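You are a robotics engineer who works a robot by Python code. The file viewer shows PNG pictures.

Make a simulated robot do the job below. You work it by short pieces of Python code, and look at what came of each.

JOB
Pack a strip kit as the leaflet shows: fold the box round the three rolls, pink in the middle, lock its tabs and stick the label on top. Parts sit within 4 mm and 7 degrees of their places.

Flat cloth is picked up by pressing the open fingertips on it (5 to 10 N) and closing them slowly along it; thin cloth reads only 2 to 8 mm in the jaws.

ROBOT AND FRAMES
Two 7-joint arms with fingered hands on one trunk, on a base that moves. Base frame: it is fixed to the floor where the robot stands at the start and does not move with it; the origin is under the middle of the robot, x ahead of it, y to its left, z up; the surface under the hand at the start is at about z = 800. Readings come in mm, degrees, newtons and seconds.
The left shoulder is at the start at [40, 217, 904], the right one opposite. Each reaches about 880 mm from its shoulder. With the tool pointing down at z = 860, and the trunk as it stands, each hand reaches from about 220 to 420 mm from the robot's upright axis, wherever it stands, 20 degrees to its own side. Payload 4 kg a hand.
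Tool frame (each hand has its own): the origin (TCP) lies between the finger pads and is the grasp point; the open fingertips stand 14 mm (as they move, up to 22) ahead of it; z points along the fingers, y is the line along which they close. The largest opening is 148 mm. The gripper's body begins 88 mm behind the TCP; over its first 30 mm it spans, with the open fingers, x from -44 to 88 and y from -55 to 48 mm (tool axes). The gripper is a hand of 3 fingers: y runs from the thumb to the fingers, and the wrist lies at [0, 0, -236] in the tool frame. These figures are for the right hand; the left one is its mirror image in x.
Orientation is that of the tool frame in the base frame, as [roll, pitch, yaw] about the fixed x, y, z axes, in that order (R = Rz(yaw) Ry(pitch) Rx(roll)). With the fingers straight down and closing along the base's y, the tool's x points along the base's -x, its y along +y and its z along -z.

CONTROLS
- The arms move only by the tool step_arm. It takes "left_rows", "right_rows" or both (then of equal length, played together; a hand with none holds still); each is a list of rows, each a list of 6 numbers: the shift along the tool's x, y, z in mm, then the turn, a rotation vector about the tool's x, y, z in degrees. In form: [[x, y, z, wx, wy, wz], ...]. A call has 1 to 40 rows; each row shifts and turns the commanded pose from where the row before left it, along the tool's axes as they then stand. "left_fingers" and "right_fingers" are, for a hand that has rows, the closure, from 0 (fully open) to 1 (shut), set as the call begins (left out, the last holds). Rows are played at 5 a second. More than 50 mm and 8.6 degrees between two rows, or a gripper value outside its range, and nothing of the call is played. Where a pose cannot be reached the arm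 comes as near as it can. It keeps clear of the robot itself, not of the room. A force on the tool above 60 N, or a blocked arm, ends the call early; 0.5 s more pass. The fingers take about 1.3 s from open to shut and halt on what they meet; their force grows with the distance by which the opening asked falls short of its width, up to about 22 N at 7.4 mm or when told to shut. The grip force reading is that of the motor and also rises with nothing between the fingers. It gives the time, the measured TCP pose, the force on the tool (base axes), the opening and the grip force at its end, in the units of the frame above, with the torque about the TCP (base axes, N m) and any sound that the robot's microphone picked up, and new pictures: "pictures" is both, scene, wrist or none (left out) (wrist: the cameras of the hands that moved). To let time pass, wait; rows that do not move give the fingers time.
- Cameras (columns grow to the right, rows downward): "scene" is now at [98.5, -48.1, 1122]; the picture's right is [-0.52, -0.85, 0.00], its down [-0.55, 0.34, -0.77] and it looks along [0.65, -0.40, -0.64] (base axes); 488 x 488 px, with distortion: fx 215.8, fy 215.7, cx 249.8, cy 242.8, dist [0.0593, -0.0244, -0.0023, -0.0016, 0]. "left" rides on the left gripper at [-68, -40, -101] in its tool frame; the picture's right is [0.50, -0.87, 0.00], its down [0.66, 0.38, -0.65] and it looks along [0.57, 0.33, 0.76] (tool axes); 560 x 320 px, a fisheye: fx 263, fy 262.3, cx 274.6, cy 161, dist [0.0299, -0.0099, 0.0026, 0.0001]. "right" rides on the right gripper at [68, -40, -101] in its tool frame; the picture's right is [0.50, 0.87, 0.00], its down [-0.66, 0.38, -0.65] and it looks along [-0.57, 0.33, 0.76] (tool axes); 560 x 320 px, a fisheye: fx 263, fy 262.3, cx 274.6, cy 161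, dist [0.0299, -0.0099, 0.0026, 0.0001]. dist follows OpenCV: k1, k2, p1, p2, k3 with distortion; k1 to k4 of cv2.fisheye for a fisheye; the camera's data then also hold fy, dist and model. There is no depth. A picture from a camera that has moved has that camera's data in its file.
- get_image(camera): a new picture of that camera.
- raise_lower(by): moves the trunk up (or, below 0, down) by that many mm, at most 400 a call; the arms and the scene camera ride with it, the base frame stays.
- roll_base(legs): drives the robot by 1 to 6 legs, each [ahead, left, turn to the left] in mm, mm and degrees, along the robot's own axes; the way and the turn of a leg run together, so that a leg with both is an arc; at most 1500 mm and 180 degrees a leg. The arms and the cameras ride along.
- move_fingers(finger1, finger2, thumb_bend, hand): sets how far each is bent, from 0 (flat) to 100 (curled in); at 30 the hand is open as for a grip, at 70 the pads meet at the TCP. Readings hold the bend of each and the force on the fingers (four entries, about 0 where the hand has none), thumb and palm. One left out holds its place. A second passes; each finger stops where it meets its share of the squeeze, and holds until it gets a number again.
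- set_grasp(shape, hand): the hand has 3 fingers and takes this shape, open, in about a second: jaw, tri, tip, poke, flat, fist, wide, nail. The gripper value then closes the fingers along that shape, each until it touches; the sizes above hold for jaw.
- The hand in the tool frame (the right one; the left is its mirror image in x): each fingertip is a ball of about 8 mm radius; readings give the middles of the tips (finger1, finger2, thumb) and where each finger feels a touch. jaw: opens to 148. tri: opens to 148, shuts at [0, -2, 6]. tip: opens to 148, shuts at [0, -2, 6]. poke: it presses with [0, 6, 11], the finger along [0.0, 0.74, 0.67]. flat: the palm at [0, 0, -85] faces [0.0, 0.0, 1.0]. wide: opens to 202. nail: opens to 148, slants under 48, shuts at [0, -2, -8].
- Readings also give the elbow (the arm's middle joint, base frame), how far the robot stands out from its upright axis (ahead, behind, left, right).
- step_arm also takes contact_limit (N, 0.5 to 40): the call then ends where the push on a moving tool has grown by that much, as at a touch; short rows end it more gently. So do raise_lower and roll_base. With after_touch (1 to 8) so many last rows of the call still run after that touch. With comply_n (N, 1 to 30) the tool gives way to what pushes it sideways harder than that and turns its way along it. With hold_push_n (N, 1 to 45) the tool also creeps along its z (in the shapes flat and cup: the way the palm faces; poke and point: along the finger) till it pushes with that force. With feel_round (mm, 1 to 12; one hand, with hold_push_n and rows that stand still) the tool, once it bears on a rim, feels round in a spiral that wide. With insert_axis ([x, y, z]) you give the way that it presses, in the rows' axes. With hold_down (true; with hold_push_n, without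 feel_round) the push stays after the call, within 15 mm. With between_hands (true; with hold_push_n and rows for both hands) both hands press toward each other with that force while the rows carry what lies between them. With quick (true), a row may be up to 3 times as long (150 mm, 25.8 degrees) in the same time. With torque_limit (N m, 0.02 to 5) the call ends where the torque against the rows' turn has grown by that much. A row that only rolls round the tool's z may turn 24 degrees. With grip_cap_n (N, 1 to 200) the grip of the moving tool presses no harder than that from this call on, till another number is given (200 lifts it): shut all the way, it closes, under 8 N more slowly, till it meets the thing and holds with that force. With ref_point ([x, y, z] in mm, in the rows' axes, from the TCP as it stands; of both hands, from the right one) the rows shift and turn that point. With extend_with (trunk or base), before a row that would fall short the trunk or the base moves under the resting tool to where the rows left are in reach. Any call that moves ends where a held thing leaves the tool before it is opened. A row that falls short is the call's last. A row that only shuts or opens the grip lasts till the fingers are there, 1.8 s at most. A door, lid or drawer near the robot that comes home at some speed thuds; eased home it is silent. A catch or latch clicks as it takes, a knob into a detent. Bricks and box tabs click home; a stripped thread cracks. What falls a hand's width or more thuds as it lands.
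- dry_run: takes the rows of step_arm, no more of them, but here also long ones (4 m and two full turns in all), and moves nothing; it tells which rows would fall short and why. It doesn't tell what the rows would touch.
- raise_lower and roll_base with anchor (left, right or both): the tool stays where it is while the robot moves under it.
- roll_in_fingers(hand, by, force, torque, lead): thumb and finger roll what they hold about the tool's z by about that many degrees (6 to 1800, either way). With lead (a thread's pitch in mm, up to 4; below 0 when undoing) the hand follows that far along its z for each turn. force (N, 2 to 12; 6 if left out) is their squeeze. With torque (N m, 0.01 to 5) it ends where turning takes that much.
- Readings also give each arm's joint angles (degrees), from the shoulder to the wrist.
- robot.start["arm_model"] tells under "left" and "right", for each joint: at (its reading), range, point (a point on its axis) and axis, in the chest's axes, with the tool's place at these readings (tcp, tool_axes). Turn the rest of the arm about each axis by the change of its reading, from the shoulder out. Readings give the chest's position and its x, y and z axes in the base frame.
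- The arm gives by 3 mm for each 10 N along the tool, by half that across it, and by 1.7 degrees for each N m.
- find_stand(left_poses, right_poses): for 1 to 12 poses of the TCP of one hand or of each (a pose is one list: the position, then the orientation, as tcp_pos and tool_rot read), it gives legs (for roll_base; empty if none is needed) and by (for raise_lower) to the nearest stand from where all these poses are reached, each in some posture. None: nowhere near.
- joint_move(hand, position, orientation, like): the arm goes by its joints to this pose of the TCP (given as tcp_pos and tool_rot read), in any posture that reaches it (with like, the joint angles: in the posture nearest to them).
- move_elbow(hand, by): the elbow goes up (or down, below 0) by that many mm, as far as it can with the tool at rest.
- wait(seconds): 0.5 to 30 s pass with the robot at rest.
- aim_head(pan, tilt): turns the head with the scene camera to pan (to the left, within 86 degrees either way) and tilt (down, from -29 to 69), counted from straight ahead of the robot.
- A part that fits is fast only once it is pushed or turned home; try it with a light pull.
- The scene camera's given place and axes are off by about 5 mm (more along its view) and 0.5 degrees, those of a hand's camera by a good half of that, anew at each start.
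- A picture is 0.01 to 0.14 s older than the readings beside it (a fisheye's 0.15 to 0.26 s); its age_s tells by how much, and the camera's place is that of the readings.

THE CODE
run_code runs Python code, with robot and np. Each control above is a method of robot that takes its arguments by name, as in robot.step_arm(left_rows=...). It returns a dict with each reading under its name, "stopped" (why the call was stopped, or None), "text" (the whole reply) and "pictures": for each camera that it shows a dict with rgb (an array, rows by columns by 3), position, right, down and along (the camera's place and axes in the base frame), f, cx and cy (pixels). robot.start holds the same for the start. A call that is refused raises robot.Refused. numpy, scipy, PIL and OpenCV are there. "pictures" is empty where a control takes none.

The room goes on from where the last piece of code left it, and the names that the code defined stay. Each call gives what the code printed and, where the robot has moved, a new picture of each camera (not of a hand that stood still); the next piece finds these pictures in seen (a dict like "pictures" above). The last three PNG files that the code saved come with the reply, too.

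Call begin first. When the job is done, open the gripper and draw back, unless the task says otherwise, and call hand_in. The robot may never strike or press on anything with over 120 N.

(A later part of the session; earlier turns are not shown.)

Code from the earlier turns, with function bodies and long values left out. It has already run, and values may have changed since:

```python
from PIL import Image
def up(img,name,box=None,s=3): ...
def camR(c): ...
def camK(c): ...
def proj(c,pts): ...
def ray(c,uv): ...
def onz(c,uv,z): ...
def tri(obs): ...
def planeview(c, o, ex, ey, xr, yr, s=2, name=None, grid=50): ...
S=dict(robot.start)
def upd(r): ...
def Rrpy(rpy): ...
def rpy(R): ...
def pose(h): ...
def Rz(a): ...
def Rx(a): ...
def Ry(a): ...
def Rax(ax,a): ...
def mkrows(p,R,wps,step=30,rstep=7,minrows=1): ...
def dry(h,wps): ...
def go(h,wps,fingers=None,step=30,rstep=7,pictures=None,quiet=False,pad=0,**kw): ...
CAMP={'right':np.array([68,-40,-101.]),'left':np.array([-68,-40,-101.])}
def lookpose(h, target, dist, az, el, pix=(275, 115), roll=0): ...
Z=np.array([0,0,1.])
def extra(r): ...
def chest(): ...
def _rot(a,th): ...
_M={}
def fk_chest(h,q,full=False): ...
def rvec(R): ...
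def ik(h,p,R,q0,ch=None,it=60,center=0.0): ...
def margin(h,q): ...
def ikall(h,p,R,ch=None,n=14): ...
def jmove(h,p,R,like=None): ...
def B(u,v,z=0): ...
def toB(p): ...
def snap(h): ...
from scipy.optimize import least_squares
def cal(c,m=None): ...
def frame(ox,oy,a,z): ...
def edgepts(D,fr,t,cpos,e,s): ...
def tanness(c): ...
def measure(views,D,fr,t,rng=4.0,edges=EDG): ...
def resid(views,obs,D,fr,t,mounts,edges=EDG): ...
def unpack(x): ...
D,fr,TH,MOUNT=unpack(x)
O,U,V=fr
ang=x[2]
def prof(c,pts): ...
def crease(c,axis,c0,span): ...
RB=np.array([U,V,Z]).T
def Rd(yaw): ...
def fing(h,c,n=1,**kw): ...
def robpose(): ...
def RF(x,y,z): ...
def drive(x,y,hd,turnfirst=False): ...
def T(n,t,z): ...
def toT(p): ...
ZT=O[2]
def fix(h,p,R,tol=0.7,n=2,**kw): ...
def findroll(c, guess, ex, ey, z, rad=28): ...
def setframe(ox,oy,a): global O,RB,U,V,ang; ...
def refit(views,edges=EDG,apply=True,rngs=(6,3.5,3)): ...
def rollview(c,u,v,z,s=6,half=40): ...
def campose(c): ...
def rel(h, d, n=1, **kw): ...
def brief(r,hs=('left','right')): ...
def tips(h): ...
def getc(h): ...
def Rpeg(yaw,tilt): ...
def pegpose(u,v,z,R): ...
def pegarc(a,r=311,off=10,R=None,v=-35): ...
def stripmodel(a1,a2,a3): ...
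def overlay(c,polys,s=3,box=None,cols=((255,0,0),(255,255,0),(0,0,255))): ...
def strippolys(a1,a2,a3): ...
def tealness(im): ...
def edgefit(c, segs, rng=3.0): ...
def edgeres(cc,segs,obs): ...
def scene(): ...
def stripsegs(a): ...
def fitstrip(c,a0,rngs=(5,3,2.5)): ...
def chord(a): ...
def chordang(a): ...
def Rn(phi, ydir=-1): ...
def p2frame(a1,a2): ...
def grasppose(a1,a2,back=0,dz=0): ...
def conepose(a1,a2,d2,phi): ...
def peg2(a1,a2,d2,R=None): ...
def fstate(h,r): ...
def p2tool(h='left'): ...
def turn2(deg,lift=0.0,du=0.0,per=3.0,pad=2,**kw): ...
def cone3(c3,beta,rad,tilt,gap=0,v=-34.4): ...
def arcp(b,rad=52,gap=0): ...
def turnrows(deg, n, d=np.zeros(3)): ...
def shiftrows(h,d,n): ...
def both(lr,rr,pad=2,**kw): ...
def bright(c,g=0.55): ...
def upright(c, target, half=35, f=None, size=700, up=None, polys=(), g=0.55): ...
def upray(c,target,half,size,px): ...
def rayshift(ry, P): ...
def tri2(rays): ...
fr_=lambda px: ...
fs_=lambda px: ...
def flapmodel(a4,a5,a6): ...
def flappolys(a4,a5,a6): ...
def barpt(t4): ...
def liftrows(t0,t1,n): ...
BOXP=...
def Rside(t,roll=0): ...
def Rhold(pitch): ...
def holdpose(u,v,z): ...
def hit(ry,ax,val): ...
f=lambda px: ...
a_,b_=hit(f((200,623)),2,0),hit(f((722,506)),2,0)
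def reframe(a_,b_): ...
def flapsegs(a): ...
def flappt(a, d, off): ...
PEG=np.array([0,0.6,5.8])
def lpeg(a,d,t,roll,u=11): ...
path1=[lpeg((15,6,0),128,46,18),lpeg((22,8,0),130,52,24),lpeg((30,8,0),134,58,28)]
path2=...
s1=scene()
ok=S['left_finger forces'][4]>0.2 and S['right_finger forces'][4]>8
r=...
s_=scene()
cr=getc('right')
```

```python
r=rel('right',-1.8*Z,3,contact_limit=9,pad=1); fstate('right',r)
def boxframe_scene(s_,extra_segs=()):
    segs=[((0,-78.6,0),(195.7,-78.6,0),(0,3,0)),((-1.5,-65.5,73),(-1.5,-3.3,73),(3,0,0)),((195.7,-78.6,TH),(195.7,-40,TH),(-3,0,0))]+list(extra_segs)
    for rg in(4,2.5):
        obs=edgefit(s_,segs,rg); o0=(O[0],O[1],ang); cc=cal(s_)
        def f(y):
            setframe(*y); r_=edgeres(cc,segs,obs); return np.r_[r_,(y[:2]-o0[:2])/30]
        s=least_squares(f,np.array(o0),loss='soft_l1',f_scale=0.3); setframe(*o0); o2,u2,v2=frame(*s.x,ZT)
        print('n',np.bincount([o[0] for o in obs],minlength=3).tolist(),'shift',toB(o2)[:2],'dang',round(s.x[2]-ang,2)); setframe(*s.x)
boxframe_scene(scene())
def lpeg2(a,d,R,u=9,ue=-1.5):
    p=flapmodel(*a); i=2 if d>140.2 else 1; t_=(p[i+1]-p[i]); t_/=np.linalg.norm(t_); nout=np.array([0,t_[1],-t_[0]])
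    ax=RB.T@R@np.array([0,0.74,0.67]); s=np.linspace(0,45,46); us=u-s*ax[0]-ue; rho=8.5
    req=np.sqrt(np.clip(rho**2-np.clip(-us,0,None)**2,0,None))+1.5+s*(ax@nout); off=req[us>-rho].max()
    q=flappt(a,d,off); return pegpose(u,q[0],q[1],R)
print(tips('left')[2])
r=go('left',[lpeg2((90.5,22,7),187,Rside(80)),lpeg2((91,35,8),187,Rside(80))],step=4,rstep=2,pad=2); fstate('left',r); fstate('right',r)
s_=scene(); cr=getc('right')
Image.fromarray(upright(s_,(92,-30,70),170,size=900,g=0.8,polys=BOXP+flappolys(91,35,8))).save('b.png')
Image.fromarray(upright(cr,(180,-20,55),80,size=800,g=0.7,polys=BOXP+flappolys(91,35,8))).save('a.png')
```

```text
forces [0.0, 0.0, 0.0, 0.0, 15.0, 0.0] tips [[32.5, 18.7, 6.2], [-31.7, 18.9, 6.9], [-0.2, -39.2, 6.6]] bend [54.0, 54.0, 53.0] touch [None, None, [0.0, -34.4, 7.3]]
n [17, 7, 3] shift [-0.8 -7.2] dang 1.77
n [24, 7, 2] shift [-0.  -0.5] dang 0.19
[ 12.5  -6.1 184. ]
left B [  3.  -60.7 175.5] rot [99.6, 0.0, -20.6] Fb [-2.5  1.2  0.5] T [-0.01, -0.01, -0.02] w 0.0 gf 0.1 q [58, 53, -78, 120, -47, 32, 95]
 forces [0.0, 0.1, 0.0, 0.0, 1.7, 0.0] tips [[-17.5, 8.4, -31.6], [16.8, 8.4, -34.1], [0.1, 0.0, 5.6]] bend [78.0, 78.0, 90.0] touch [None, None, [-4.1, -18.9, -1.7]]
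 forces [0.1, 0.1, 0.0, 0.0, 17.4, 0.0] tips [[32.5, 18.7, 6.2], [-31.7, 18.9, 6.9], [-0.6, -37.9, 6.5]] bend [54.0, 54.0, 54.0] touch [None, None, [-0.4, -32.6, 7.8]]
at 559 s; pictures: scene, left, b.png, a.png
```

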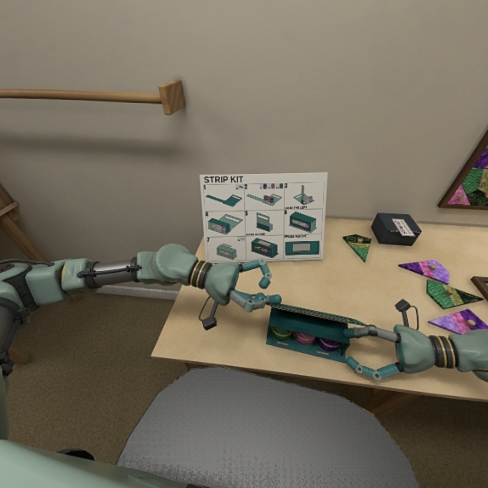

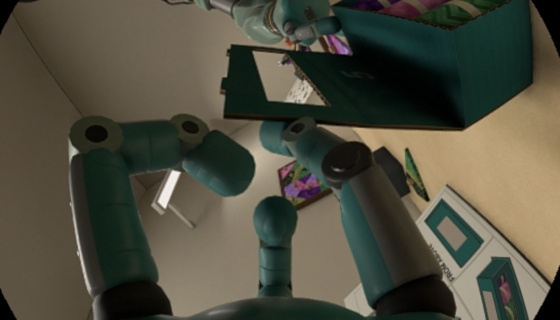

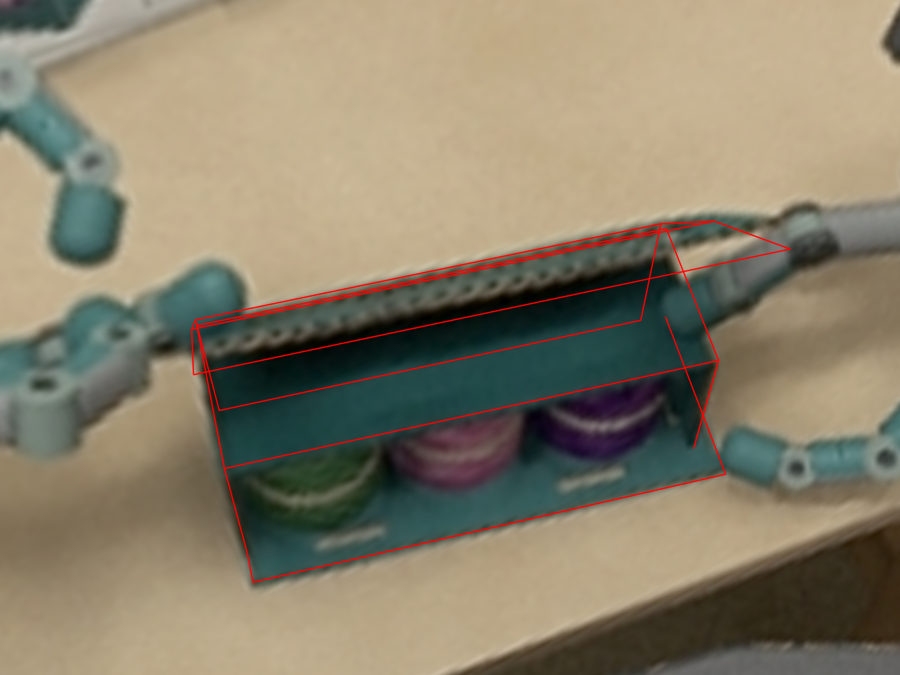

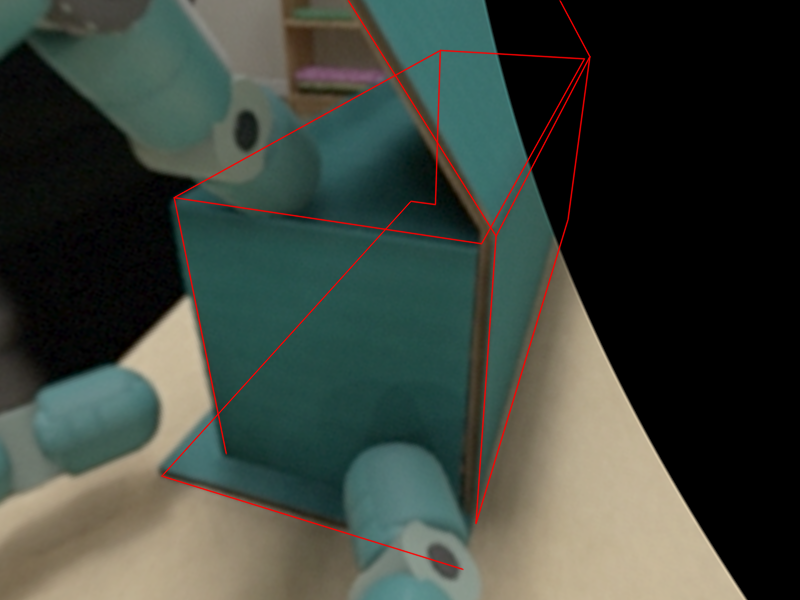

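```python
import inspect
print(D); print(BOXP)
cs=scene(); cl=getc('left'); cr=getc('right')
Image.fromarray(cs['rgb']).resize((976,976),Image.BICUBIC).save('s.png')
Image.fromarray(np.vstack([bright(cl)['rgb'],bright(cr)['rgb']])).resize((1120,1280),Image.BICUBIC).save('w.png')
```

```text
{'vs1': np.float64(-3.308555697740704), 'vs0': np.float64(-65.48859949532279), 'ue': np.float64(-324.10775918412895), 'ut': np.float64(-325.4727675272177), 'Lf': np.float64(184.25136193212137), 've': np.float64(210.2213732554385), 'vt': np.float64(213.2461748849067), 'wu0': np.float64(17.984097298832285), 'wu1': np.float64(165.56485089028746), 'wv0': np.float64(155.13755539221927), 'wv1': np.float64(189.18594914421917), 'vb': np.float64(-78.64481414228142), 'ub': np.float64(195.71916284582366), 'ubl': np.float64(-0.16357789915861068), 'su0': np.float64(181.91146781059246), 'su1': np.float64(187.0931142529329), 'fv0': np.float64(-70.59947501785959), 'fv1': np.float64(-65.20765643845714)}
[[(0, -65.5, 73), (186, -65.5, 73), (186, -3.3, 73), (0, -3.3, 73), (0, -65.5, 73)], [(0, -65.5, 73), (0, -65.5, 0)], [(186, -65.5, 73), (186, -65.5, 3)], [(0, -65.5, 0), (0, -78.6, 0), (195.7, -78.6, 0), (195.7, 0, 0)]]
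at 559 s; pictures: s.png, w.png
```

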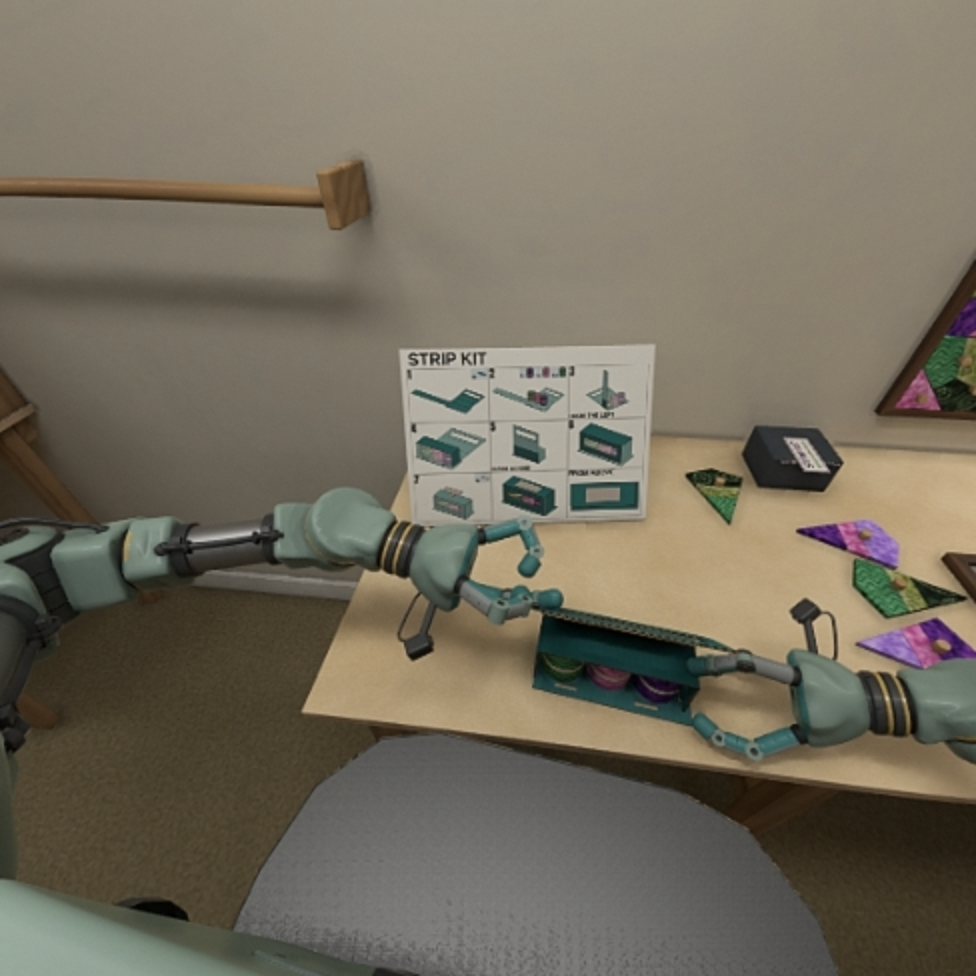

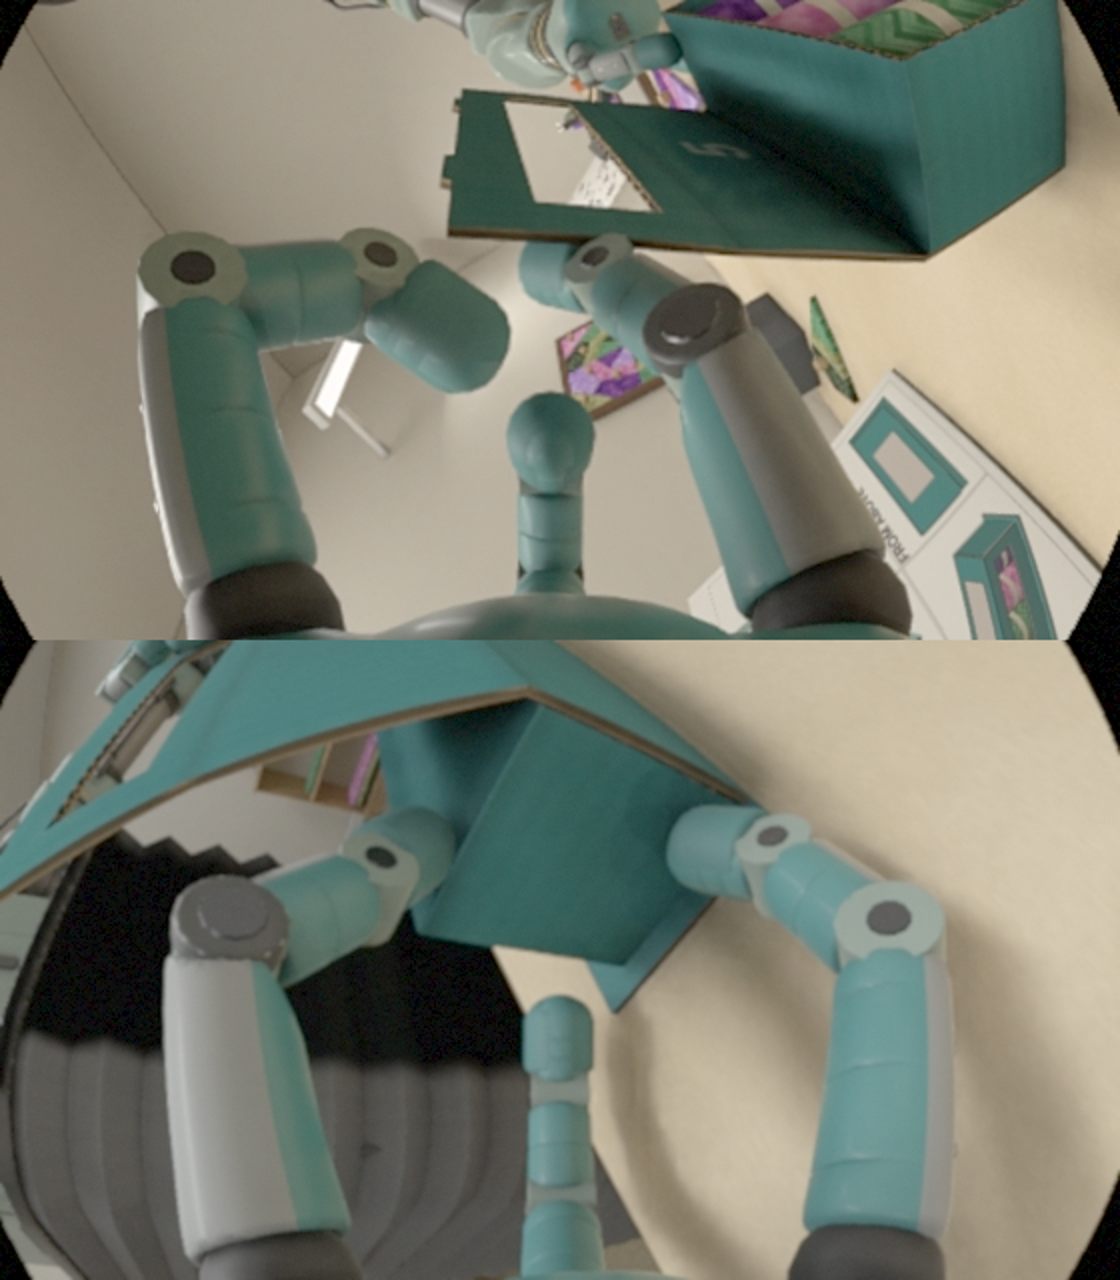

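```python
wps=[lpeg2((91,a,8),187,Rside(80)) for a in (40,45,50,55)]
print(dry('left',wps))
r=go('left',wps,step=6,pad=2); fstate('left',r); brief(r,('right',))
print(tips('left'),tips('right'))
cl=getc('left'); cr=getc('right'); cs=scene()
a=upright(cr,(184,-50,110),110,size=700,polys=flappolys(91,53,6)+BOXP)
b=upright(cl,(0,-60,110),110,size=700,polys=flappolys(91,53,6)+BOXP)
Image.fromarray(np.hstack([a,b])).save('a.png')
```

```text
every row is in reach
left fingertips at the last pose, as now bent (base frame): [[272.0, -112.0, 965.0], [304.0, -123.0, 965.0], [276.0, -152.0, 949.0]]
left B [  2.7 -90.6 149.7] rot [100.1, 0.3, -20.1] Fb [-0.9  0.1  0.1] T [-0.03, -0.04, -0.01] w 0.0 gf 0.1 q [55, 55, -80, 124, -49, 28, 95]
 forces [0.0, 0.0, 0.0, 0.0, 1.3, 0.1] tips [[-17.5, 8.4, -31.6], [16.8, 8.4, -34.1], [0.1, 0.0, 5.6]] bend [78.0, 78.0, 89.0] touch [None, None, [-3.3, -17.6, -1.6]]
right B [197.6 -48.4  42.4] rot [-111.0, 0.1, -21.7] Fb [-0.1 -0.4 17.8] T [0.34, -0.13, 0.02] w 58.5 gf 0.2 q [48, 67, -81, 105, -42, 48, -115]
[[ -26.8 -108.1  163.6]
 [ -29.4  -73.8  163.9]
 [   8.2  -90.4  148.7]] [[199.3 -15.9  22.7]
 [197.2 -80.1  22.3]
 [178.  -48.5  75.5]]
at 561 s; pictures: scene, left, a.png
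```

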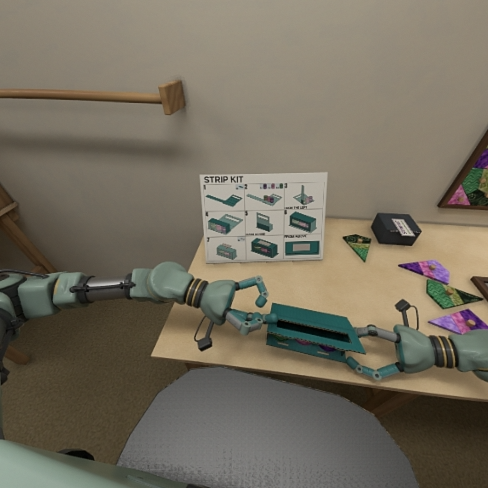

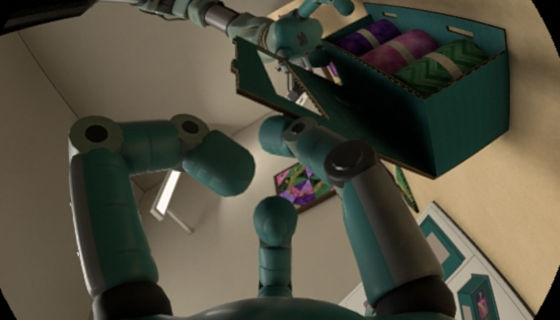

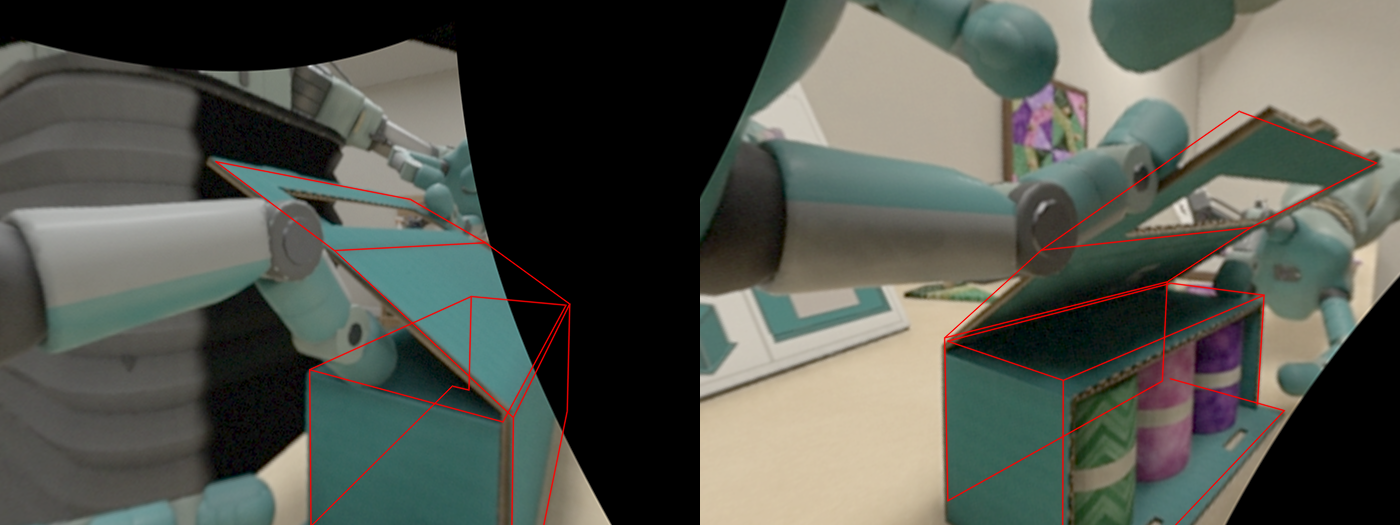

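```python
wps=[lpeg2((91,a,e),d,Rside(t),u=u) for a,e,d,t,u in ((55,7,178,72,10),(55,7,168,64,11),(56,6,156,56,12),(56,5,145,50,13),(57,0,134,47,13))]
for w in wps: print(toB(w[0]+w[1]@PEG))
print(dry('left',wps))
q=S['left_joint angles']
for w in wps:
    q,ep,er,el=ik('left',w[0],w[1],q); print(np.round(q),round(ep,1),round(er,1),toB(el))
```

```text
[ 10.  -83.4 144.1]
[ 11.  -75.4 137.8]
[ 12.  -66.1 129.8]
[ 13.  -56.7 123.6]
[ 13.  -47.6 116. ]
every row is in reach
left fingertips at the last pose, as now bent (base frame): [[306.0, -144.0, 948.0], [338.0, -156.0, 949.0], [315.0, -171.0, 916.0]]
[ 68.  54. -91. 125. -57.  25. 108.] 0.1 0.0 [-467.8 -202.2  268.5]
[  81.   51. -103.  125.  -67.   23.  123.] 0.1 0.0 [-457.7 -175.5  313.3]
[  92.   47. -113.  125.  -75.   22.  137.] 0.1 0.0 [-438.3 -150.4  357.3]
[  98.   42. -118.  124.  -79.   23.  144.] 0.0 0.0 [-418.6 -133.6  385.9]
[  99.   40. -119.  122.  -80.   25.  145.] 0.0 0.0 [-407.5 -125.3  393.3]
at 561 s; pictures: scene
```

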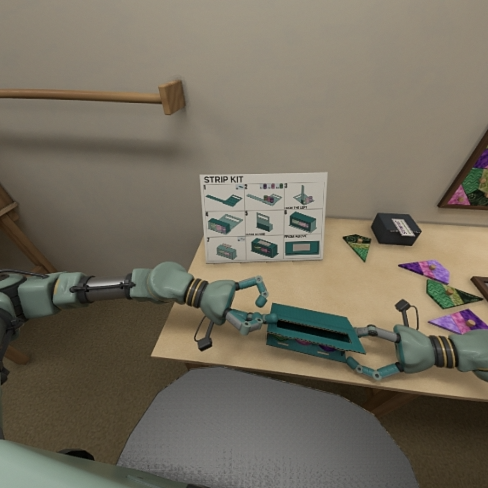

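```python
r=go('left',wps[:3],step=5,rstep=3,pad=1); fstate('left',r)
r=go('left',wps[3:],step=5,rstep=3,pad=2); fstate('left',r); brief(r,('right',))
print(tips('left'))
cl=getc('left'); cr=getc('right')
a=upright(cr,(184,-50,100),100,size=700,polys=flappolys(91,56,0)+BOXP)
b=upright(cl,(0,-50,90),100,size=700,polys=flappolys(91,56,0)+BOXP)
Image.fromarray(np.hstack([a,b])).save('a.png')
```

```text
left B [  7.3 -68.  132.4] rot [123.8, 0.1, -20.6] Fb [-0.2 -0.6  1.6] T [-0.03, -0.04, -0.04] w 0.0 gf 0.1 q [92, 47, -112, 126, -76, 23, 137]
 forces [0.0, 0.1, 0.1, 0.1, 0.9, 0.1] tips [[-17.5, 8.4, -31.6], [16.8, 8.4, -34.1], [0.1, 0.0, 5.6]] bend [78.0, 78.0, 90.0] touch [None, None, [-3.8, -17.4, -0.1]]
left B [  8.5 -44.4 120.2] rot [133.2, 0.0, -20.1] Fb [-1.4 -0.1  1.2] T [0.0, -0.01, 0.01] w 0.0 gf 0.0 q [99, 40, -118, 122, -82, 26, 147]
 forces [0.0, 0.0, 0.0, 0.0, 1.2, 0.0] tips [[-17.5, 8.4, -31.6], [16.8, 8.4, -34.1], [-0.8, 1.4, 5.3]] bend [78.0, 78.0, 89.0] touch [None, None, [-5.2, -4.9, 11.7]]
right B [197.6 -48.4  42.3] rot [-111.0, 0.0, -21.6] Fb [-0.2  0.2 16.4] T [0.27, -0.13, -0.01] w 58.9 gf 0.0 q [48, 67, -81, 106, -42, 48, -115]
[[ -8.7 -61.9 148. ]
 [-10.7 -27.7 149.7]
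 [ 13.3 -45.1 117.6]]
at 565 s; pictures: scene, left, a.png
```

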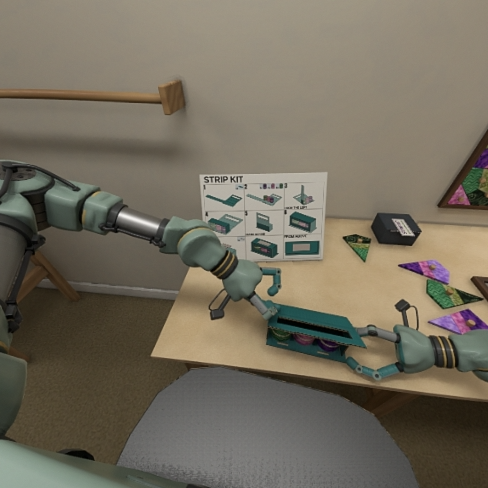

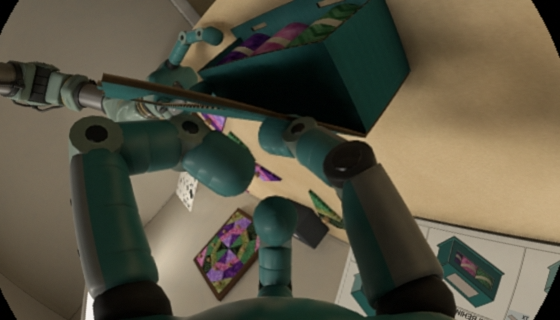

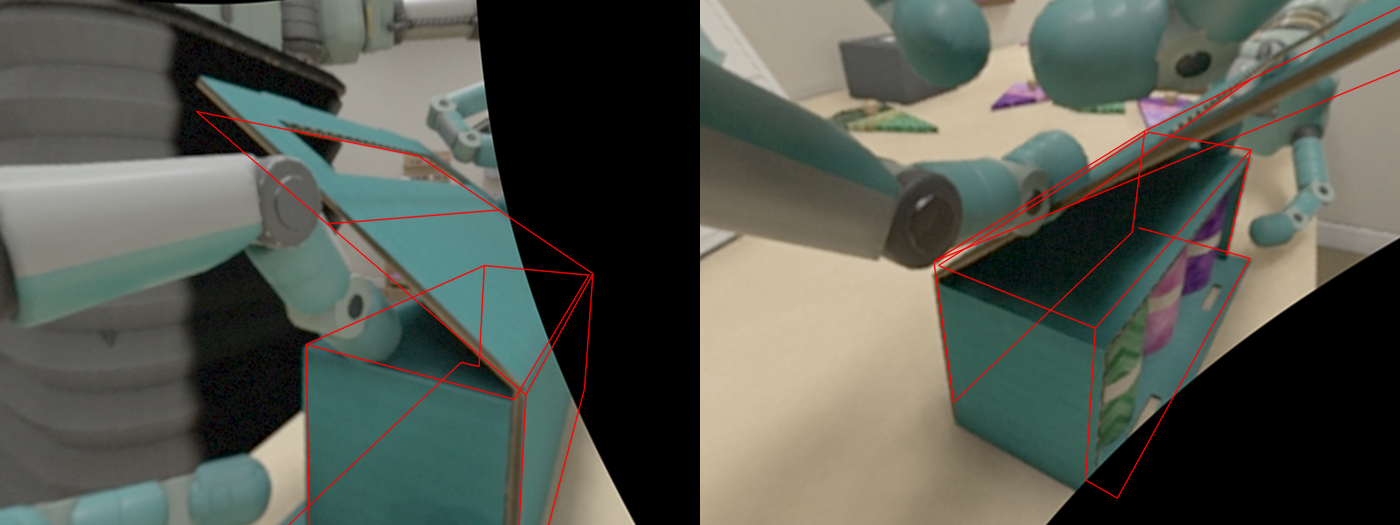

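```python
r=go('left',[lpeg2((91,65,0),134,Rside(47),u=13)],step=4,pad=2); fstate('left',r); print(tips('left')[2])
cr=getc('right'); a=upright(cr,(184,-50,90),70,size=700,polys=flappolys(91,60,0)+BOXP)
r=rel('right',Z*6,3,pad=2); brief(r); fstate('right',r); print(tips('right'))
cr=getc('right'); b=upright(cr,(184,-50,90),70,size=700,polys=flappolys(91,60,0)+BOXP)
Image.fromarray(np.hstack([a,b])).save('a.png')
```

```text
left B [  8.3 -54.2 113.8] rot [133.1, 0.0, -20.1] Fb [-0.4  0.4  2.4] T [-0.01, -0.03, 0.02] w 0.0 gf 0.1 q [99, 40, -120, 124, -86, 24, 150]
 forces [0.1, 0.0, 0.0, 0.0, 1.4, 0.0] tips [[-17.5, 8.4, -31.6], [16.8, 8.4, -34.1], [-0.2, -0.6, 6.5]] bend [78.0, 78.0, 93.0] touch [None, None, [-5.3, -7.2, 12.1]]
[ 12.7 -54.4 108.9]
left B [  8.1 -53.8 113.7] rot [133.1, 0.0, -20.1] Fb [-0.9 -0.7  1.5] T [-0.02, 0.03, -0.02] w 0.0 gf 0.1 q [99, 40, -120, 124, -86, 24, 151]
right B [197.2 -48.7  45.6] rot [-111.4, 0.0, -21.7] Fb [-1.2  1.8  9.7] T [0.13, -0.04, 0.01] w 56.3 gf 0.1 q [49, 68, -81, 106, -43, 47, -113]
 forces [0.0, 0.0, 0.0, 0.0, 10.1, 0.0] tips [[32.5, 18.7, 6.2], [-31.7, 18.9, 6.9], [-0.4, -35.5, 5.7]] bend [54.0, 54.0, 55.0] touch [None, None, [0.0, -29.8, 8.5]]
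[[199.  -16.3  25.9]
 [197.  -80.4  25.5]
 [179.  -48.7  76.6]]
at 569 s; pictures: scene, right, left, a.png
```

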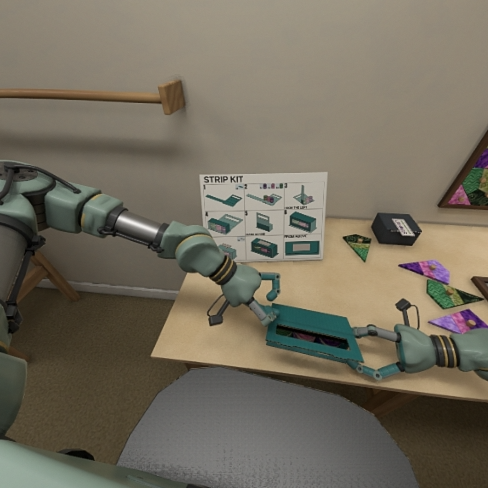

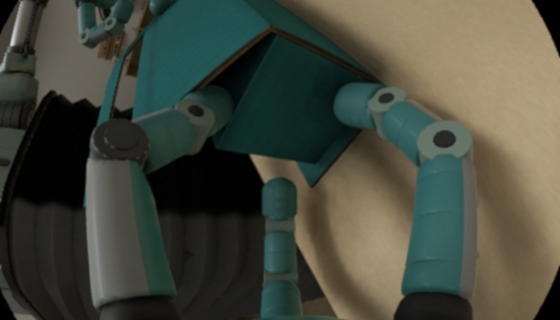

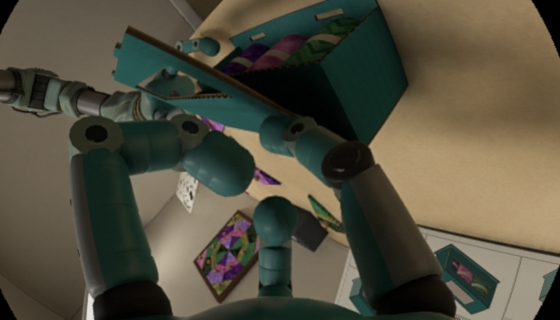

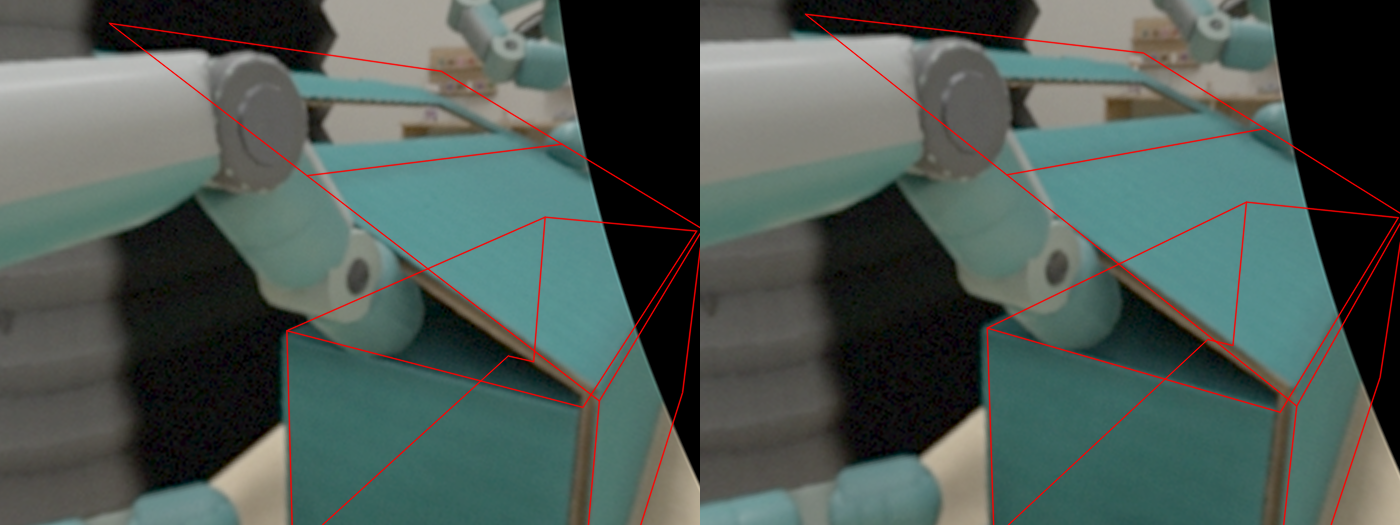

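```python
r=rel('right',Z*6.5+U*1.0,3,pad=2); brief(r,('right',)); fstate('right',r); print(tips('right')[2])
if S['right_finger forces'][4]<2.5:
    r=rel('right',Z*2+U*16,4,pad=0); fstate('right',r)
    r=rel('right',Z*6+U*30,2,pad=2); brief(r); fstate('right',r); fstate('left',r)
cr=getc('right'); b=upright(cr,(184,-50,70),100,size=700,polys=flappolys(91,62,0)+BOXP)
cl=getc('left'); a=upright(cl,(0,-50,60),100,size=700,polys=flappolys(91,62,0)+BOXP)
Image.fromarray(np.hstack([b,a])).save('a.png')
```

```text
right B [200.4 -47.5  48.2] rot [-111.9, 0.0, -21.8] Fb [-0.2 -0.1  0.3] T [0.01, -0.01, 0.0] w 56.5 gf 0.0 q [50, 68, -81, 107, -44, 47, -112]
 forces [0.0, 0.1, 0.0, 0.1, 0.5, 0.0] tips [[32.5, 18.7, 6.2], [-31.7, 18.9, 6.9], [-0.4, -35.5, 5.7]] bend [54.0, 54.0, 55.0] touch [None, None, [0.4, -28.7, 8.1]]
[181.9 -47.4  79. ]
 forces [0.1, 0.1, 0.0, 0.1, 0.0, 0.0] tips [[32.5, 18.7, 6.2], [-31.7, 18.9, 6.9], [0.4, -36.5, 6.0]] bend [54.0, 54.0, 54.0] touch None
left B [  9.  -52.7 112.7] rot [133.2, 0.0, -20.1] Fb [0.  0.4 1.1] T [0.0, 0.02, -0.02] w 0.0 gf 0.0 q [99, 40, -120, 124, -86, 24, 151]
right B [246.4 -48.6  56.5] rot [-111.9, 0.0, -21.8] Fb [ 0.2 -0.3  0.8] T [0.0, 0.03, -0.03] w 58.8 gf 0.1 q [48, 72, -79, 103, -42, 56, -119]
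 forces [0.0, 0.0, 0.0, 0.0, 0.1, 0.0] tips [[32.5, 18.7, 6.2], [-31.7, 18.9, 6.9], [0.4, -36.5, 6.0]] bend [54.0, 54.0, 54.0] touch None
 forces [0.1, 0.0, 0.1, 0.0, 1.0, 0.1] tips [[-17.5, 8.4, -31.6], [16.8, 8.4, -34.1], [0.1, 0.1, 5.7]] bend [78.0, 78.0, 89.0] touch [None, None, [-5.4, -5.7, 10.4]]
at 572 s; pictures: scene, right, a.png
```

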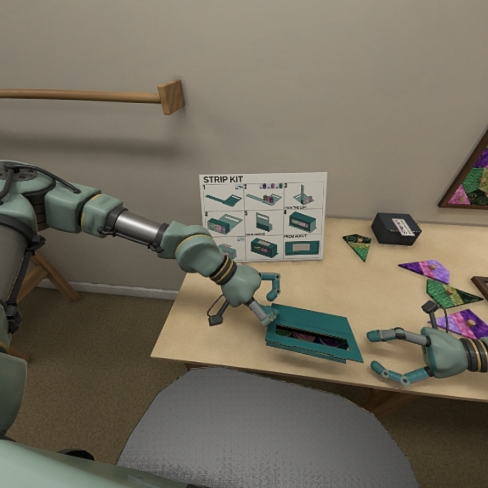

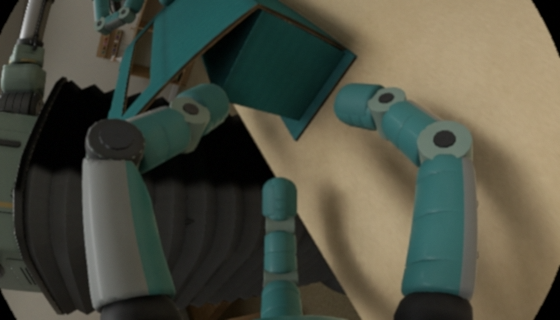

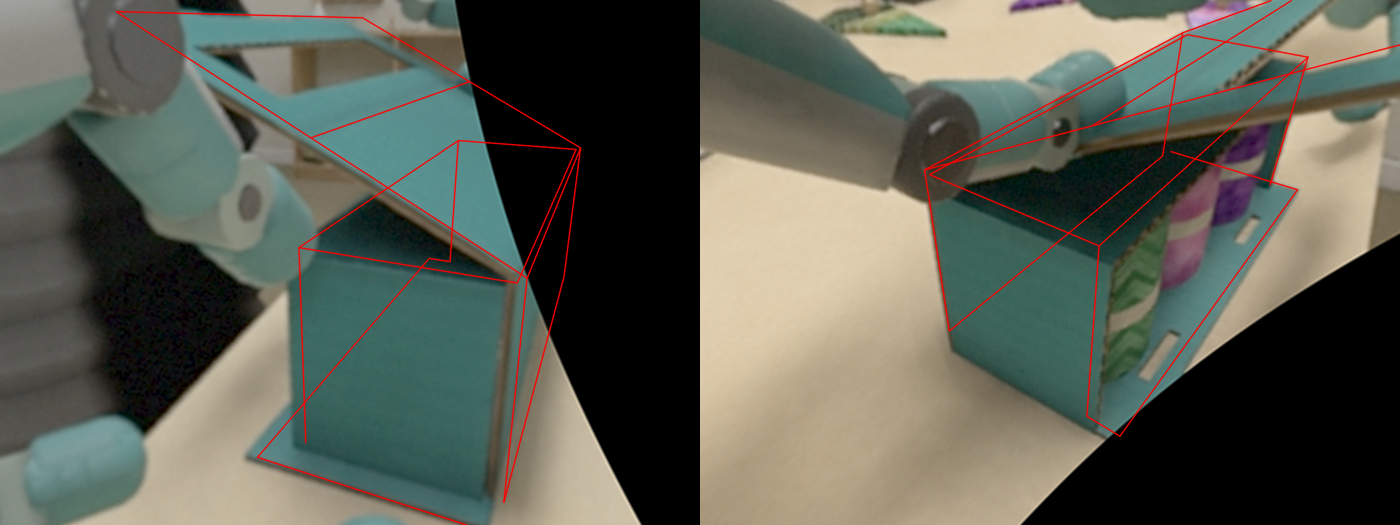

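```python
wps=[lpeg2((91,a,0),d,Rside(47),u=13) for a,d in ((72,133),(78,132),(84,131))]
for w in wps: print(toB(w[0]+w[1]@PEG))
r=go('left',wps,step=3,pad=2); fstate('left',r); print(tips('left')[2])
cr=getc('right'); b=upright(cr,(184,-60,60),100,size=700,polys=flappolys(91,82,0)+BOXP)
cl=getc('left'); a=upright(cl,(0,-50,60),100,size=700,polys=flappolys(91,82,0)+BOXP)
Image.fromarray(np.hstack([b,a])).save('a.png')
```

```text
[ 13.  -55.8 102.4]
[ 13.  -57.5  96.4]
[ 13.  -58.6  90.3]
left B [  9.3 -59.2  94.1] rot [132.9, 0.0, -20.8] Fb [ 0.6 -0.3  1. ] T [0.01, -0.03, -0.01] w 0.0 gf 0.1 q [97, 40, -121, 124, -88, 22, 151]
 forces [0.0, 0.1, 0.1, 0.0, 1.6, 0.0] tips [[-17.5, 8.4, -31.6], [16.8, 8.4, -34.1], [0.1, 0.1, 5.7]] bend [78.0, 78.0, 90.0] touch [None, None, [-1.1, -16.7, 2.2]]
[ 13.6 -59.1  90.3]
at 575 s; pictures: scene, left, a.png
```

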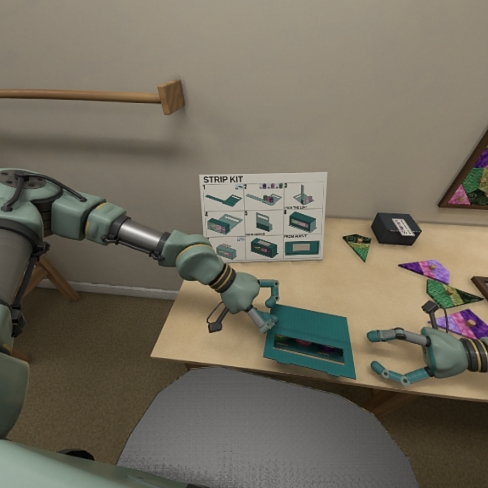

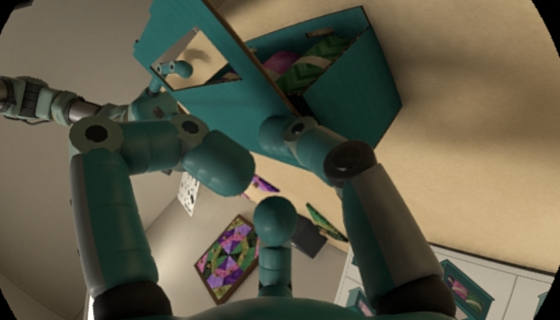

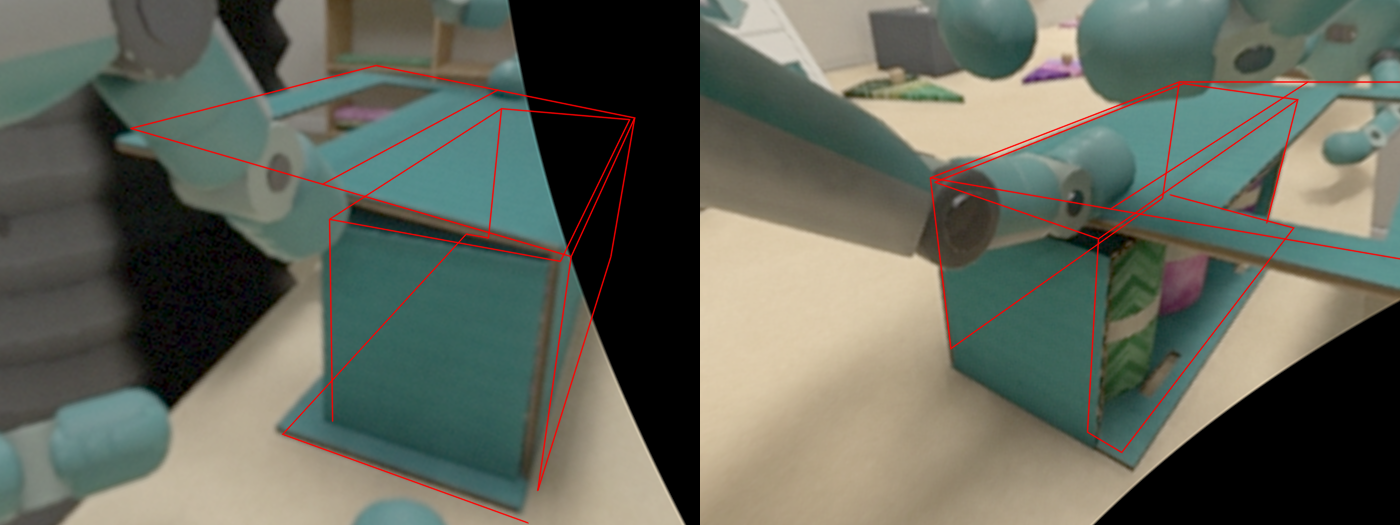

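```python
print(_M['right'][5].tolist())
def Rback(lean,k):
    return Rax(U,-lean)@Rd(90)@Rz(120*k)
for k in (0,1,-1):
    R=Rback(25,k); print('k',k,'z',RB.T@R[:,2],'cam',RB.T@R@CAMP['right'],'f1',RB.T@R@[71,41,6],'f2',RB.T@R@[-71,41,6],'th',RB.T@R@[0,-82,6])
    for m,q,el in ikall('right',B(90,-27,80),R)[:3]: print('   ',round(m,1),np.round(q),toB(el))
```

```text
[[-66.0, 170.0], [-23.0, 147.0], [-147.0, 147.0], [2.0, 144.0], [-164.0, 164.0], [-164.0, 164.0], [-172.0, 172.0]]
k 0 z [ 0.  -0.4 -0.9] cam [-68.    6.4 108.4] f1 [-71.   34.6 -22.8] f2 [ 71.   34.6 -22.8] th [ -0.  -76.9  29.2]
    28.5 [  92.   20. -105.   91.  -96.  101. -144.] [336.7 -38.4 363.9]
    18.4 [  87.   21.  -98.   91.  146. -108.  105.] [341.4 -40.2 339.4]
k 1 z [ 0.  -0.4 -0.9] cam [ -0.6 114.2  58.2] f1 [ 71.   34.6 -22.8] f2 [  0.  -76.8  29.2] th [-71.   34.6 -22.8]
    43.6 [  91.   21. -103.   91.  -98.  103.  -24.] [338.3 -38.8 356.9]
    18.6 [  81.   21.  -88.   91.  145. -119. -127.] [343.3 -44.5 305. ]
k -1 z [ 0.  -0.4 -0.9] cam [ 68.6   7.4 108. ] f1 [ -0.  -76.8  29.2] f2 [-71.   34.6 -22.8] th [ 71.   34.6 -22.8]
    43.6 [  90.   21. -103.   91.  -99.  103.   96.] [338.6 -38.9 355.4]
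    18.6 [  85.   21.  -95.   91.  145. -111.  -13.] [342.5 -41.2 329.8]
at 575 s; pictures: none, as the robot has not moved
```

```python
BX=BOXP+[[(0,-78.6,TH),(195.7,-78.6,TH),(195.7,0,TH)],[(184.3,1.5,0),(184.3,0.3,74)],[(0,1.5,0),(0,0.3,74)],[(-1.5,-65.5,0),(-1.5,0,0)]]
a=upright(cr,(195,-40,15),55,size=800,polys=BX); b=upright(cl,(0,-45,15),55,size=800,polys=BX)
Image.fromarray(np.hstack([a,b])).save('a.png')
```

```text
at 575 s; pictures: a.png
```

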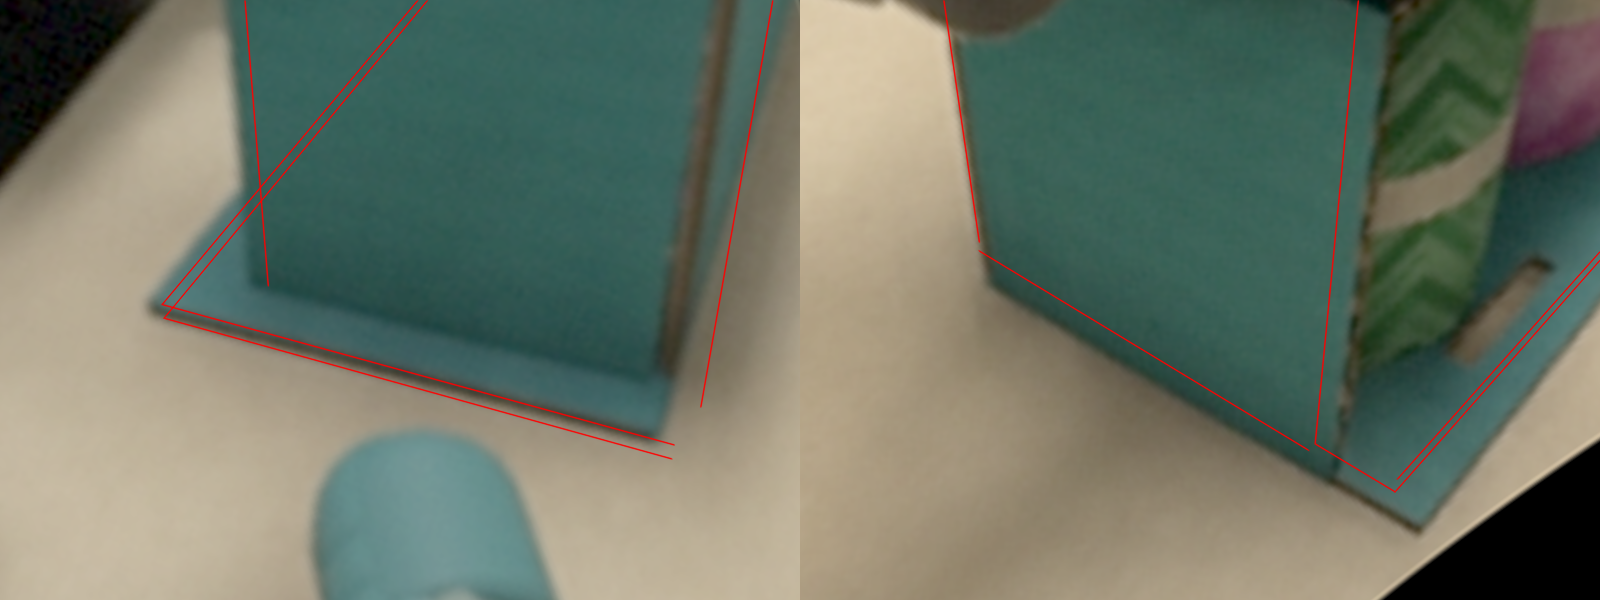

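```python
pr1=hit(upray(cr,(195,-40,15),55,800,(151,313)),2,0); pr2=hit(upray(cr,(195,-40,15),55,800,(655,442)),2,0)
pl1=hit(upray(cl,(0,-45,15),55,800,(1420-800,532)),2,0); pl2=hit(upray(cl,(0,-45,15),55,800,(990-800,287)),2,0)
print(pr1,pr2,pl1,pl2)
sl1=hit(upray(cl,(0,-45,15),55,800,(1458-800,358)),2,3); sl2=hit(upray(cl,(0,-45,15),55,800,(1545-800,260)),2,3); print(sl1,sl2)
```

```text
[195.4 -81.    0. ] [193.5  -2.8   0. ] [ -3.5 -84.7   0. ] [-6.4 -7.7  0. ]
[ 24.  -73.5   3. ] [ 51. -73.   3.]
at 575 s; pictures: none, as the robot has not moved
```

```python
o2=B(-1.8,-5.8,0); setframe(o2[0],o2[1],ang+1.1)
def Rback(lean,k=1): return Rax(U,-lean)@Rd(90)@Rz(120*k)
RBK=Rback(25)
p,R=pose('right')
wps=[(p+Z*60+U*10,R),(p+Z*140+U*10,R),(B(190,10,200),RBK),(B(110,5,150),RBK)]
print(dry('right',wps))
r=go('right',wps[:2],step=30,pad=0)
r=go('right',wps[2:3],fingers=0.0,step=30,rstep=7,pad=1)
r=upd(robot.move_fingers(finger2=60.5,hand='right')); fstate('right',r)
```

```text
every row is in reach
right fingertips at the last pose, as now bent (base frame): [[332.0, -311.0, 938.0], [295.0, -264.0, 962.0], [353.0, -251.0, 938.0]]
right B [257.1 -47.8 195.8] rot [-112.0, 0.0, -21.8] Fb [-0.2 -0.3  0.1] T [-0.02, 0.0, 0.01] w 58.8 gf 0.0 q [61, 81, -71, 113, -47, 63, -100]
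right B [187.5  10.1 201.9] rot [166.9, 21.6, -52.1] Fb [ 0.1 -0.3  0.4] T [0.01, 0.0, 0.01] w 147.6 gf 0.0 q [104, 31, -100, 88, -101, 125, -46]
 forces [0.0, 0.0, 0.0, 0.0, 0.1, 0.0] tips [[71.1, 41.3, 6.1], [-30.4, 16.8, 10.5], [0.2, -81.9, 5.7]] bend [30.0, 55.0, 31.0] touch None
at 581 s; pictures: scene, right
```

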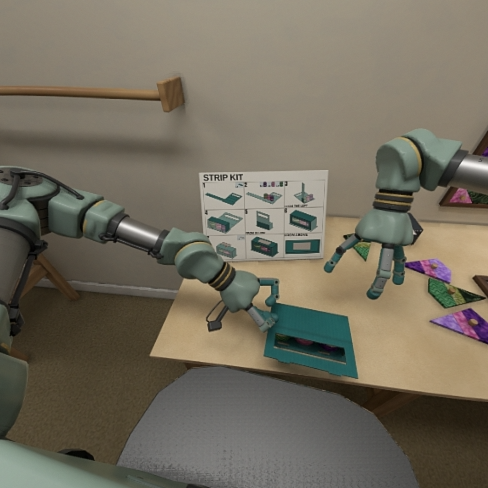

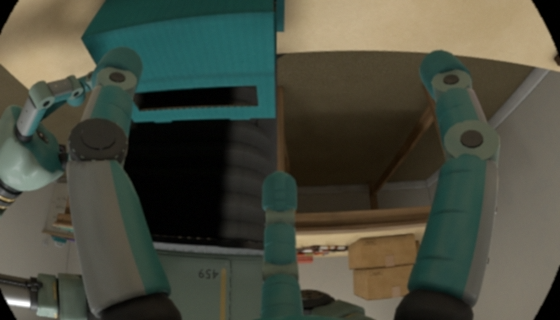

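```python
r=go('right',[(B(120,10,170),RBK),(B(92,2,135),RBK)],step=15,pad=3); fstate('right',r); print(tips('right'))
cr=getc('right')
Image.fromarray(overlay(bright(cr),flappolys(91,82,0)+BX,s=3,cols=((255,0,0),))).save('a.png')
```

```text
right B [ 93.9   1.6 134. ] rot [166.9, 21.6, -51.4] Fb [ 0.9 -0.  -0.4] T [-0.01, -0.02, 0.04] w 127.0 gf 0.1 q [94, 20, -97, 86, -102, 116, -32]
 forces [0.0, 0.0, 0.0, 0.1, 0.0, 0.1] tips [[71.1, 41.3, 6.1], [-23.8, 13.8, 5.5], [0.2, -81.9, 5.7]] bend [30.0, 60.0, 31.0] touch None
[[164.9  36.6 111. ]
 [ 94.1 -25.6 140.7]
 [ 22.8  36.  111.5]]
at 584 s; pictures: scene, right, a.png
```

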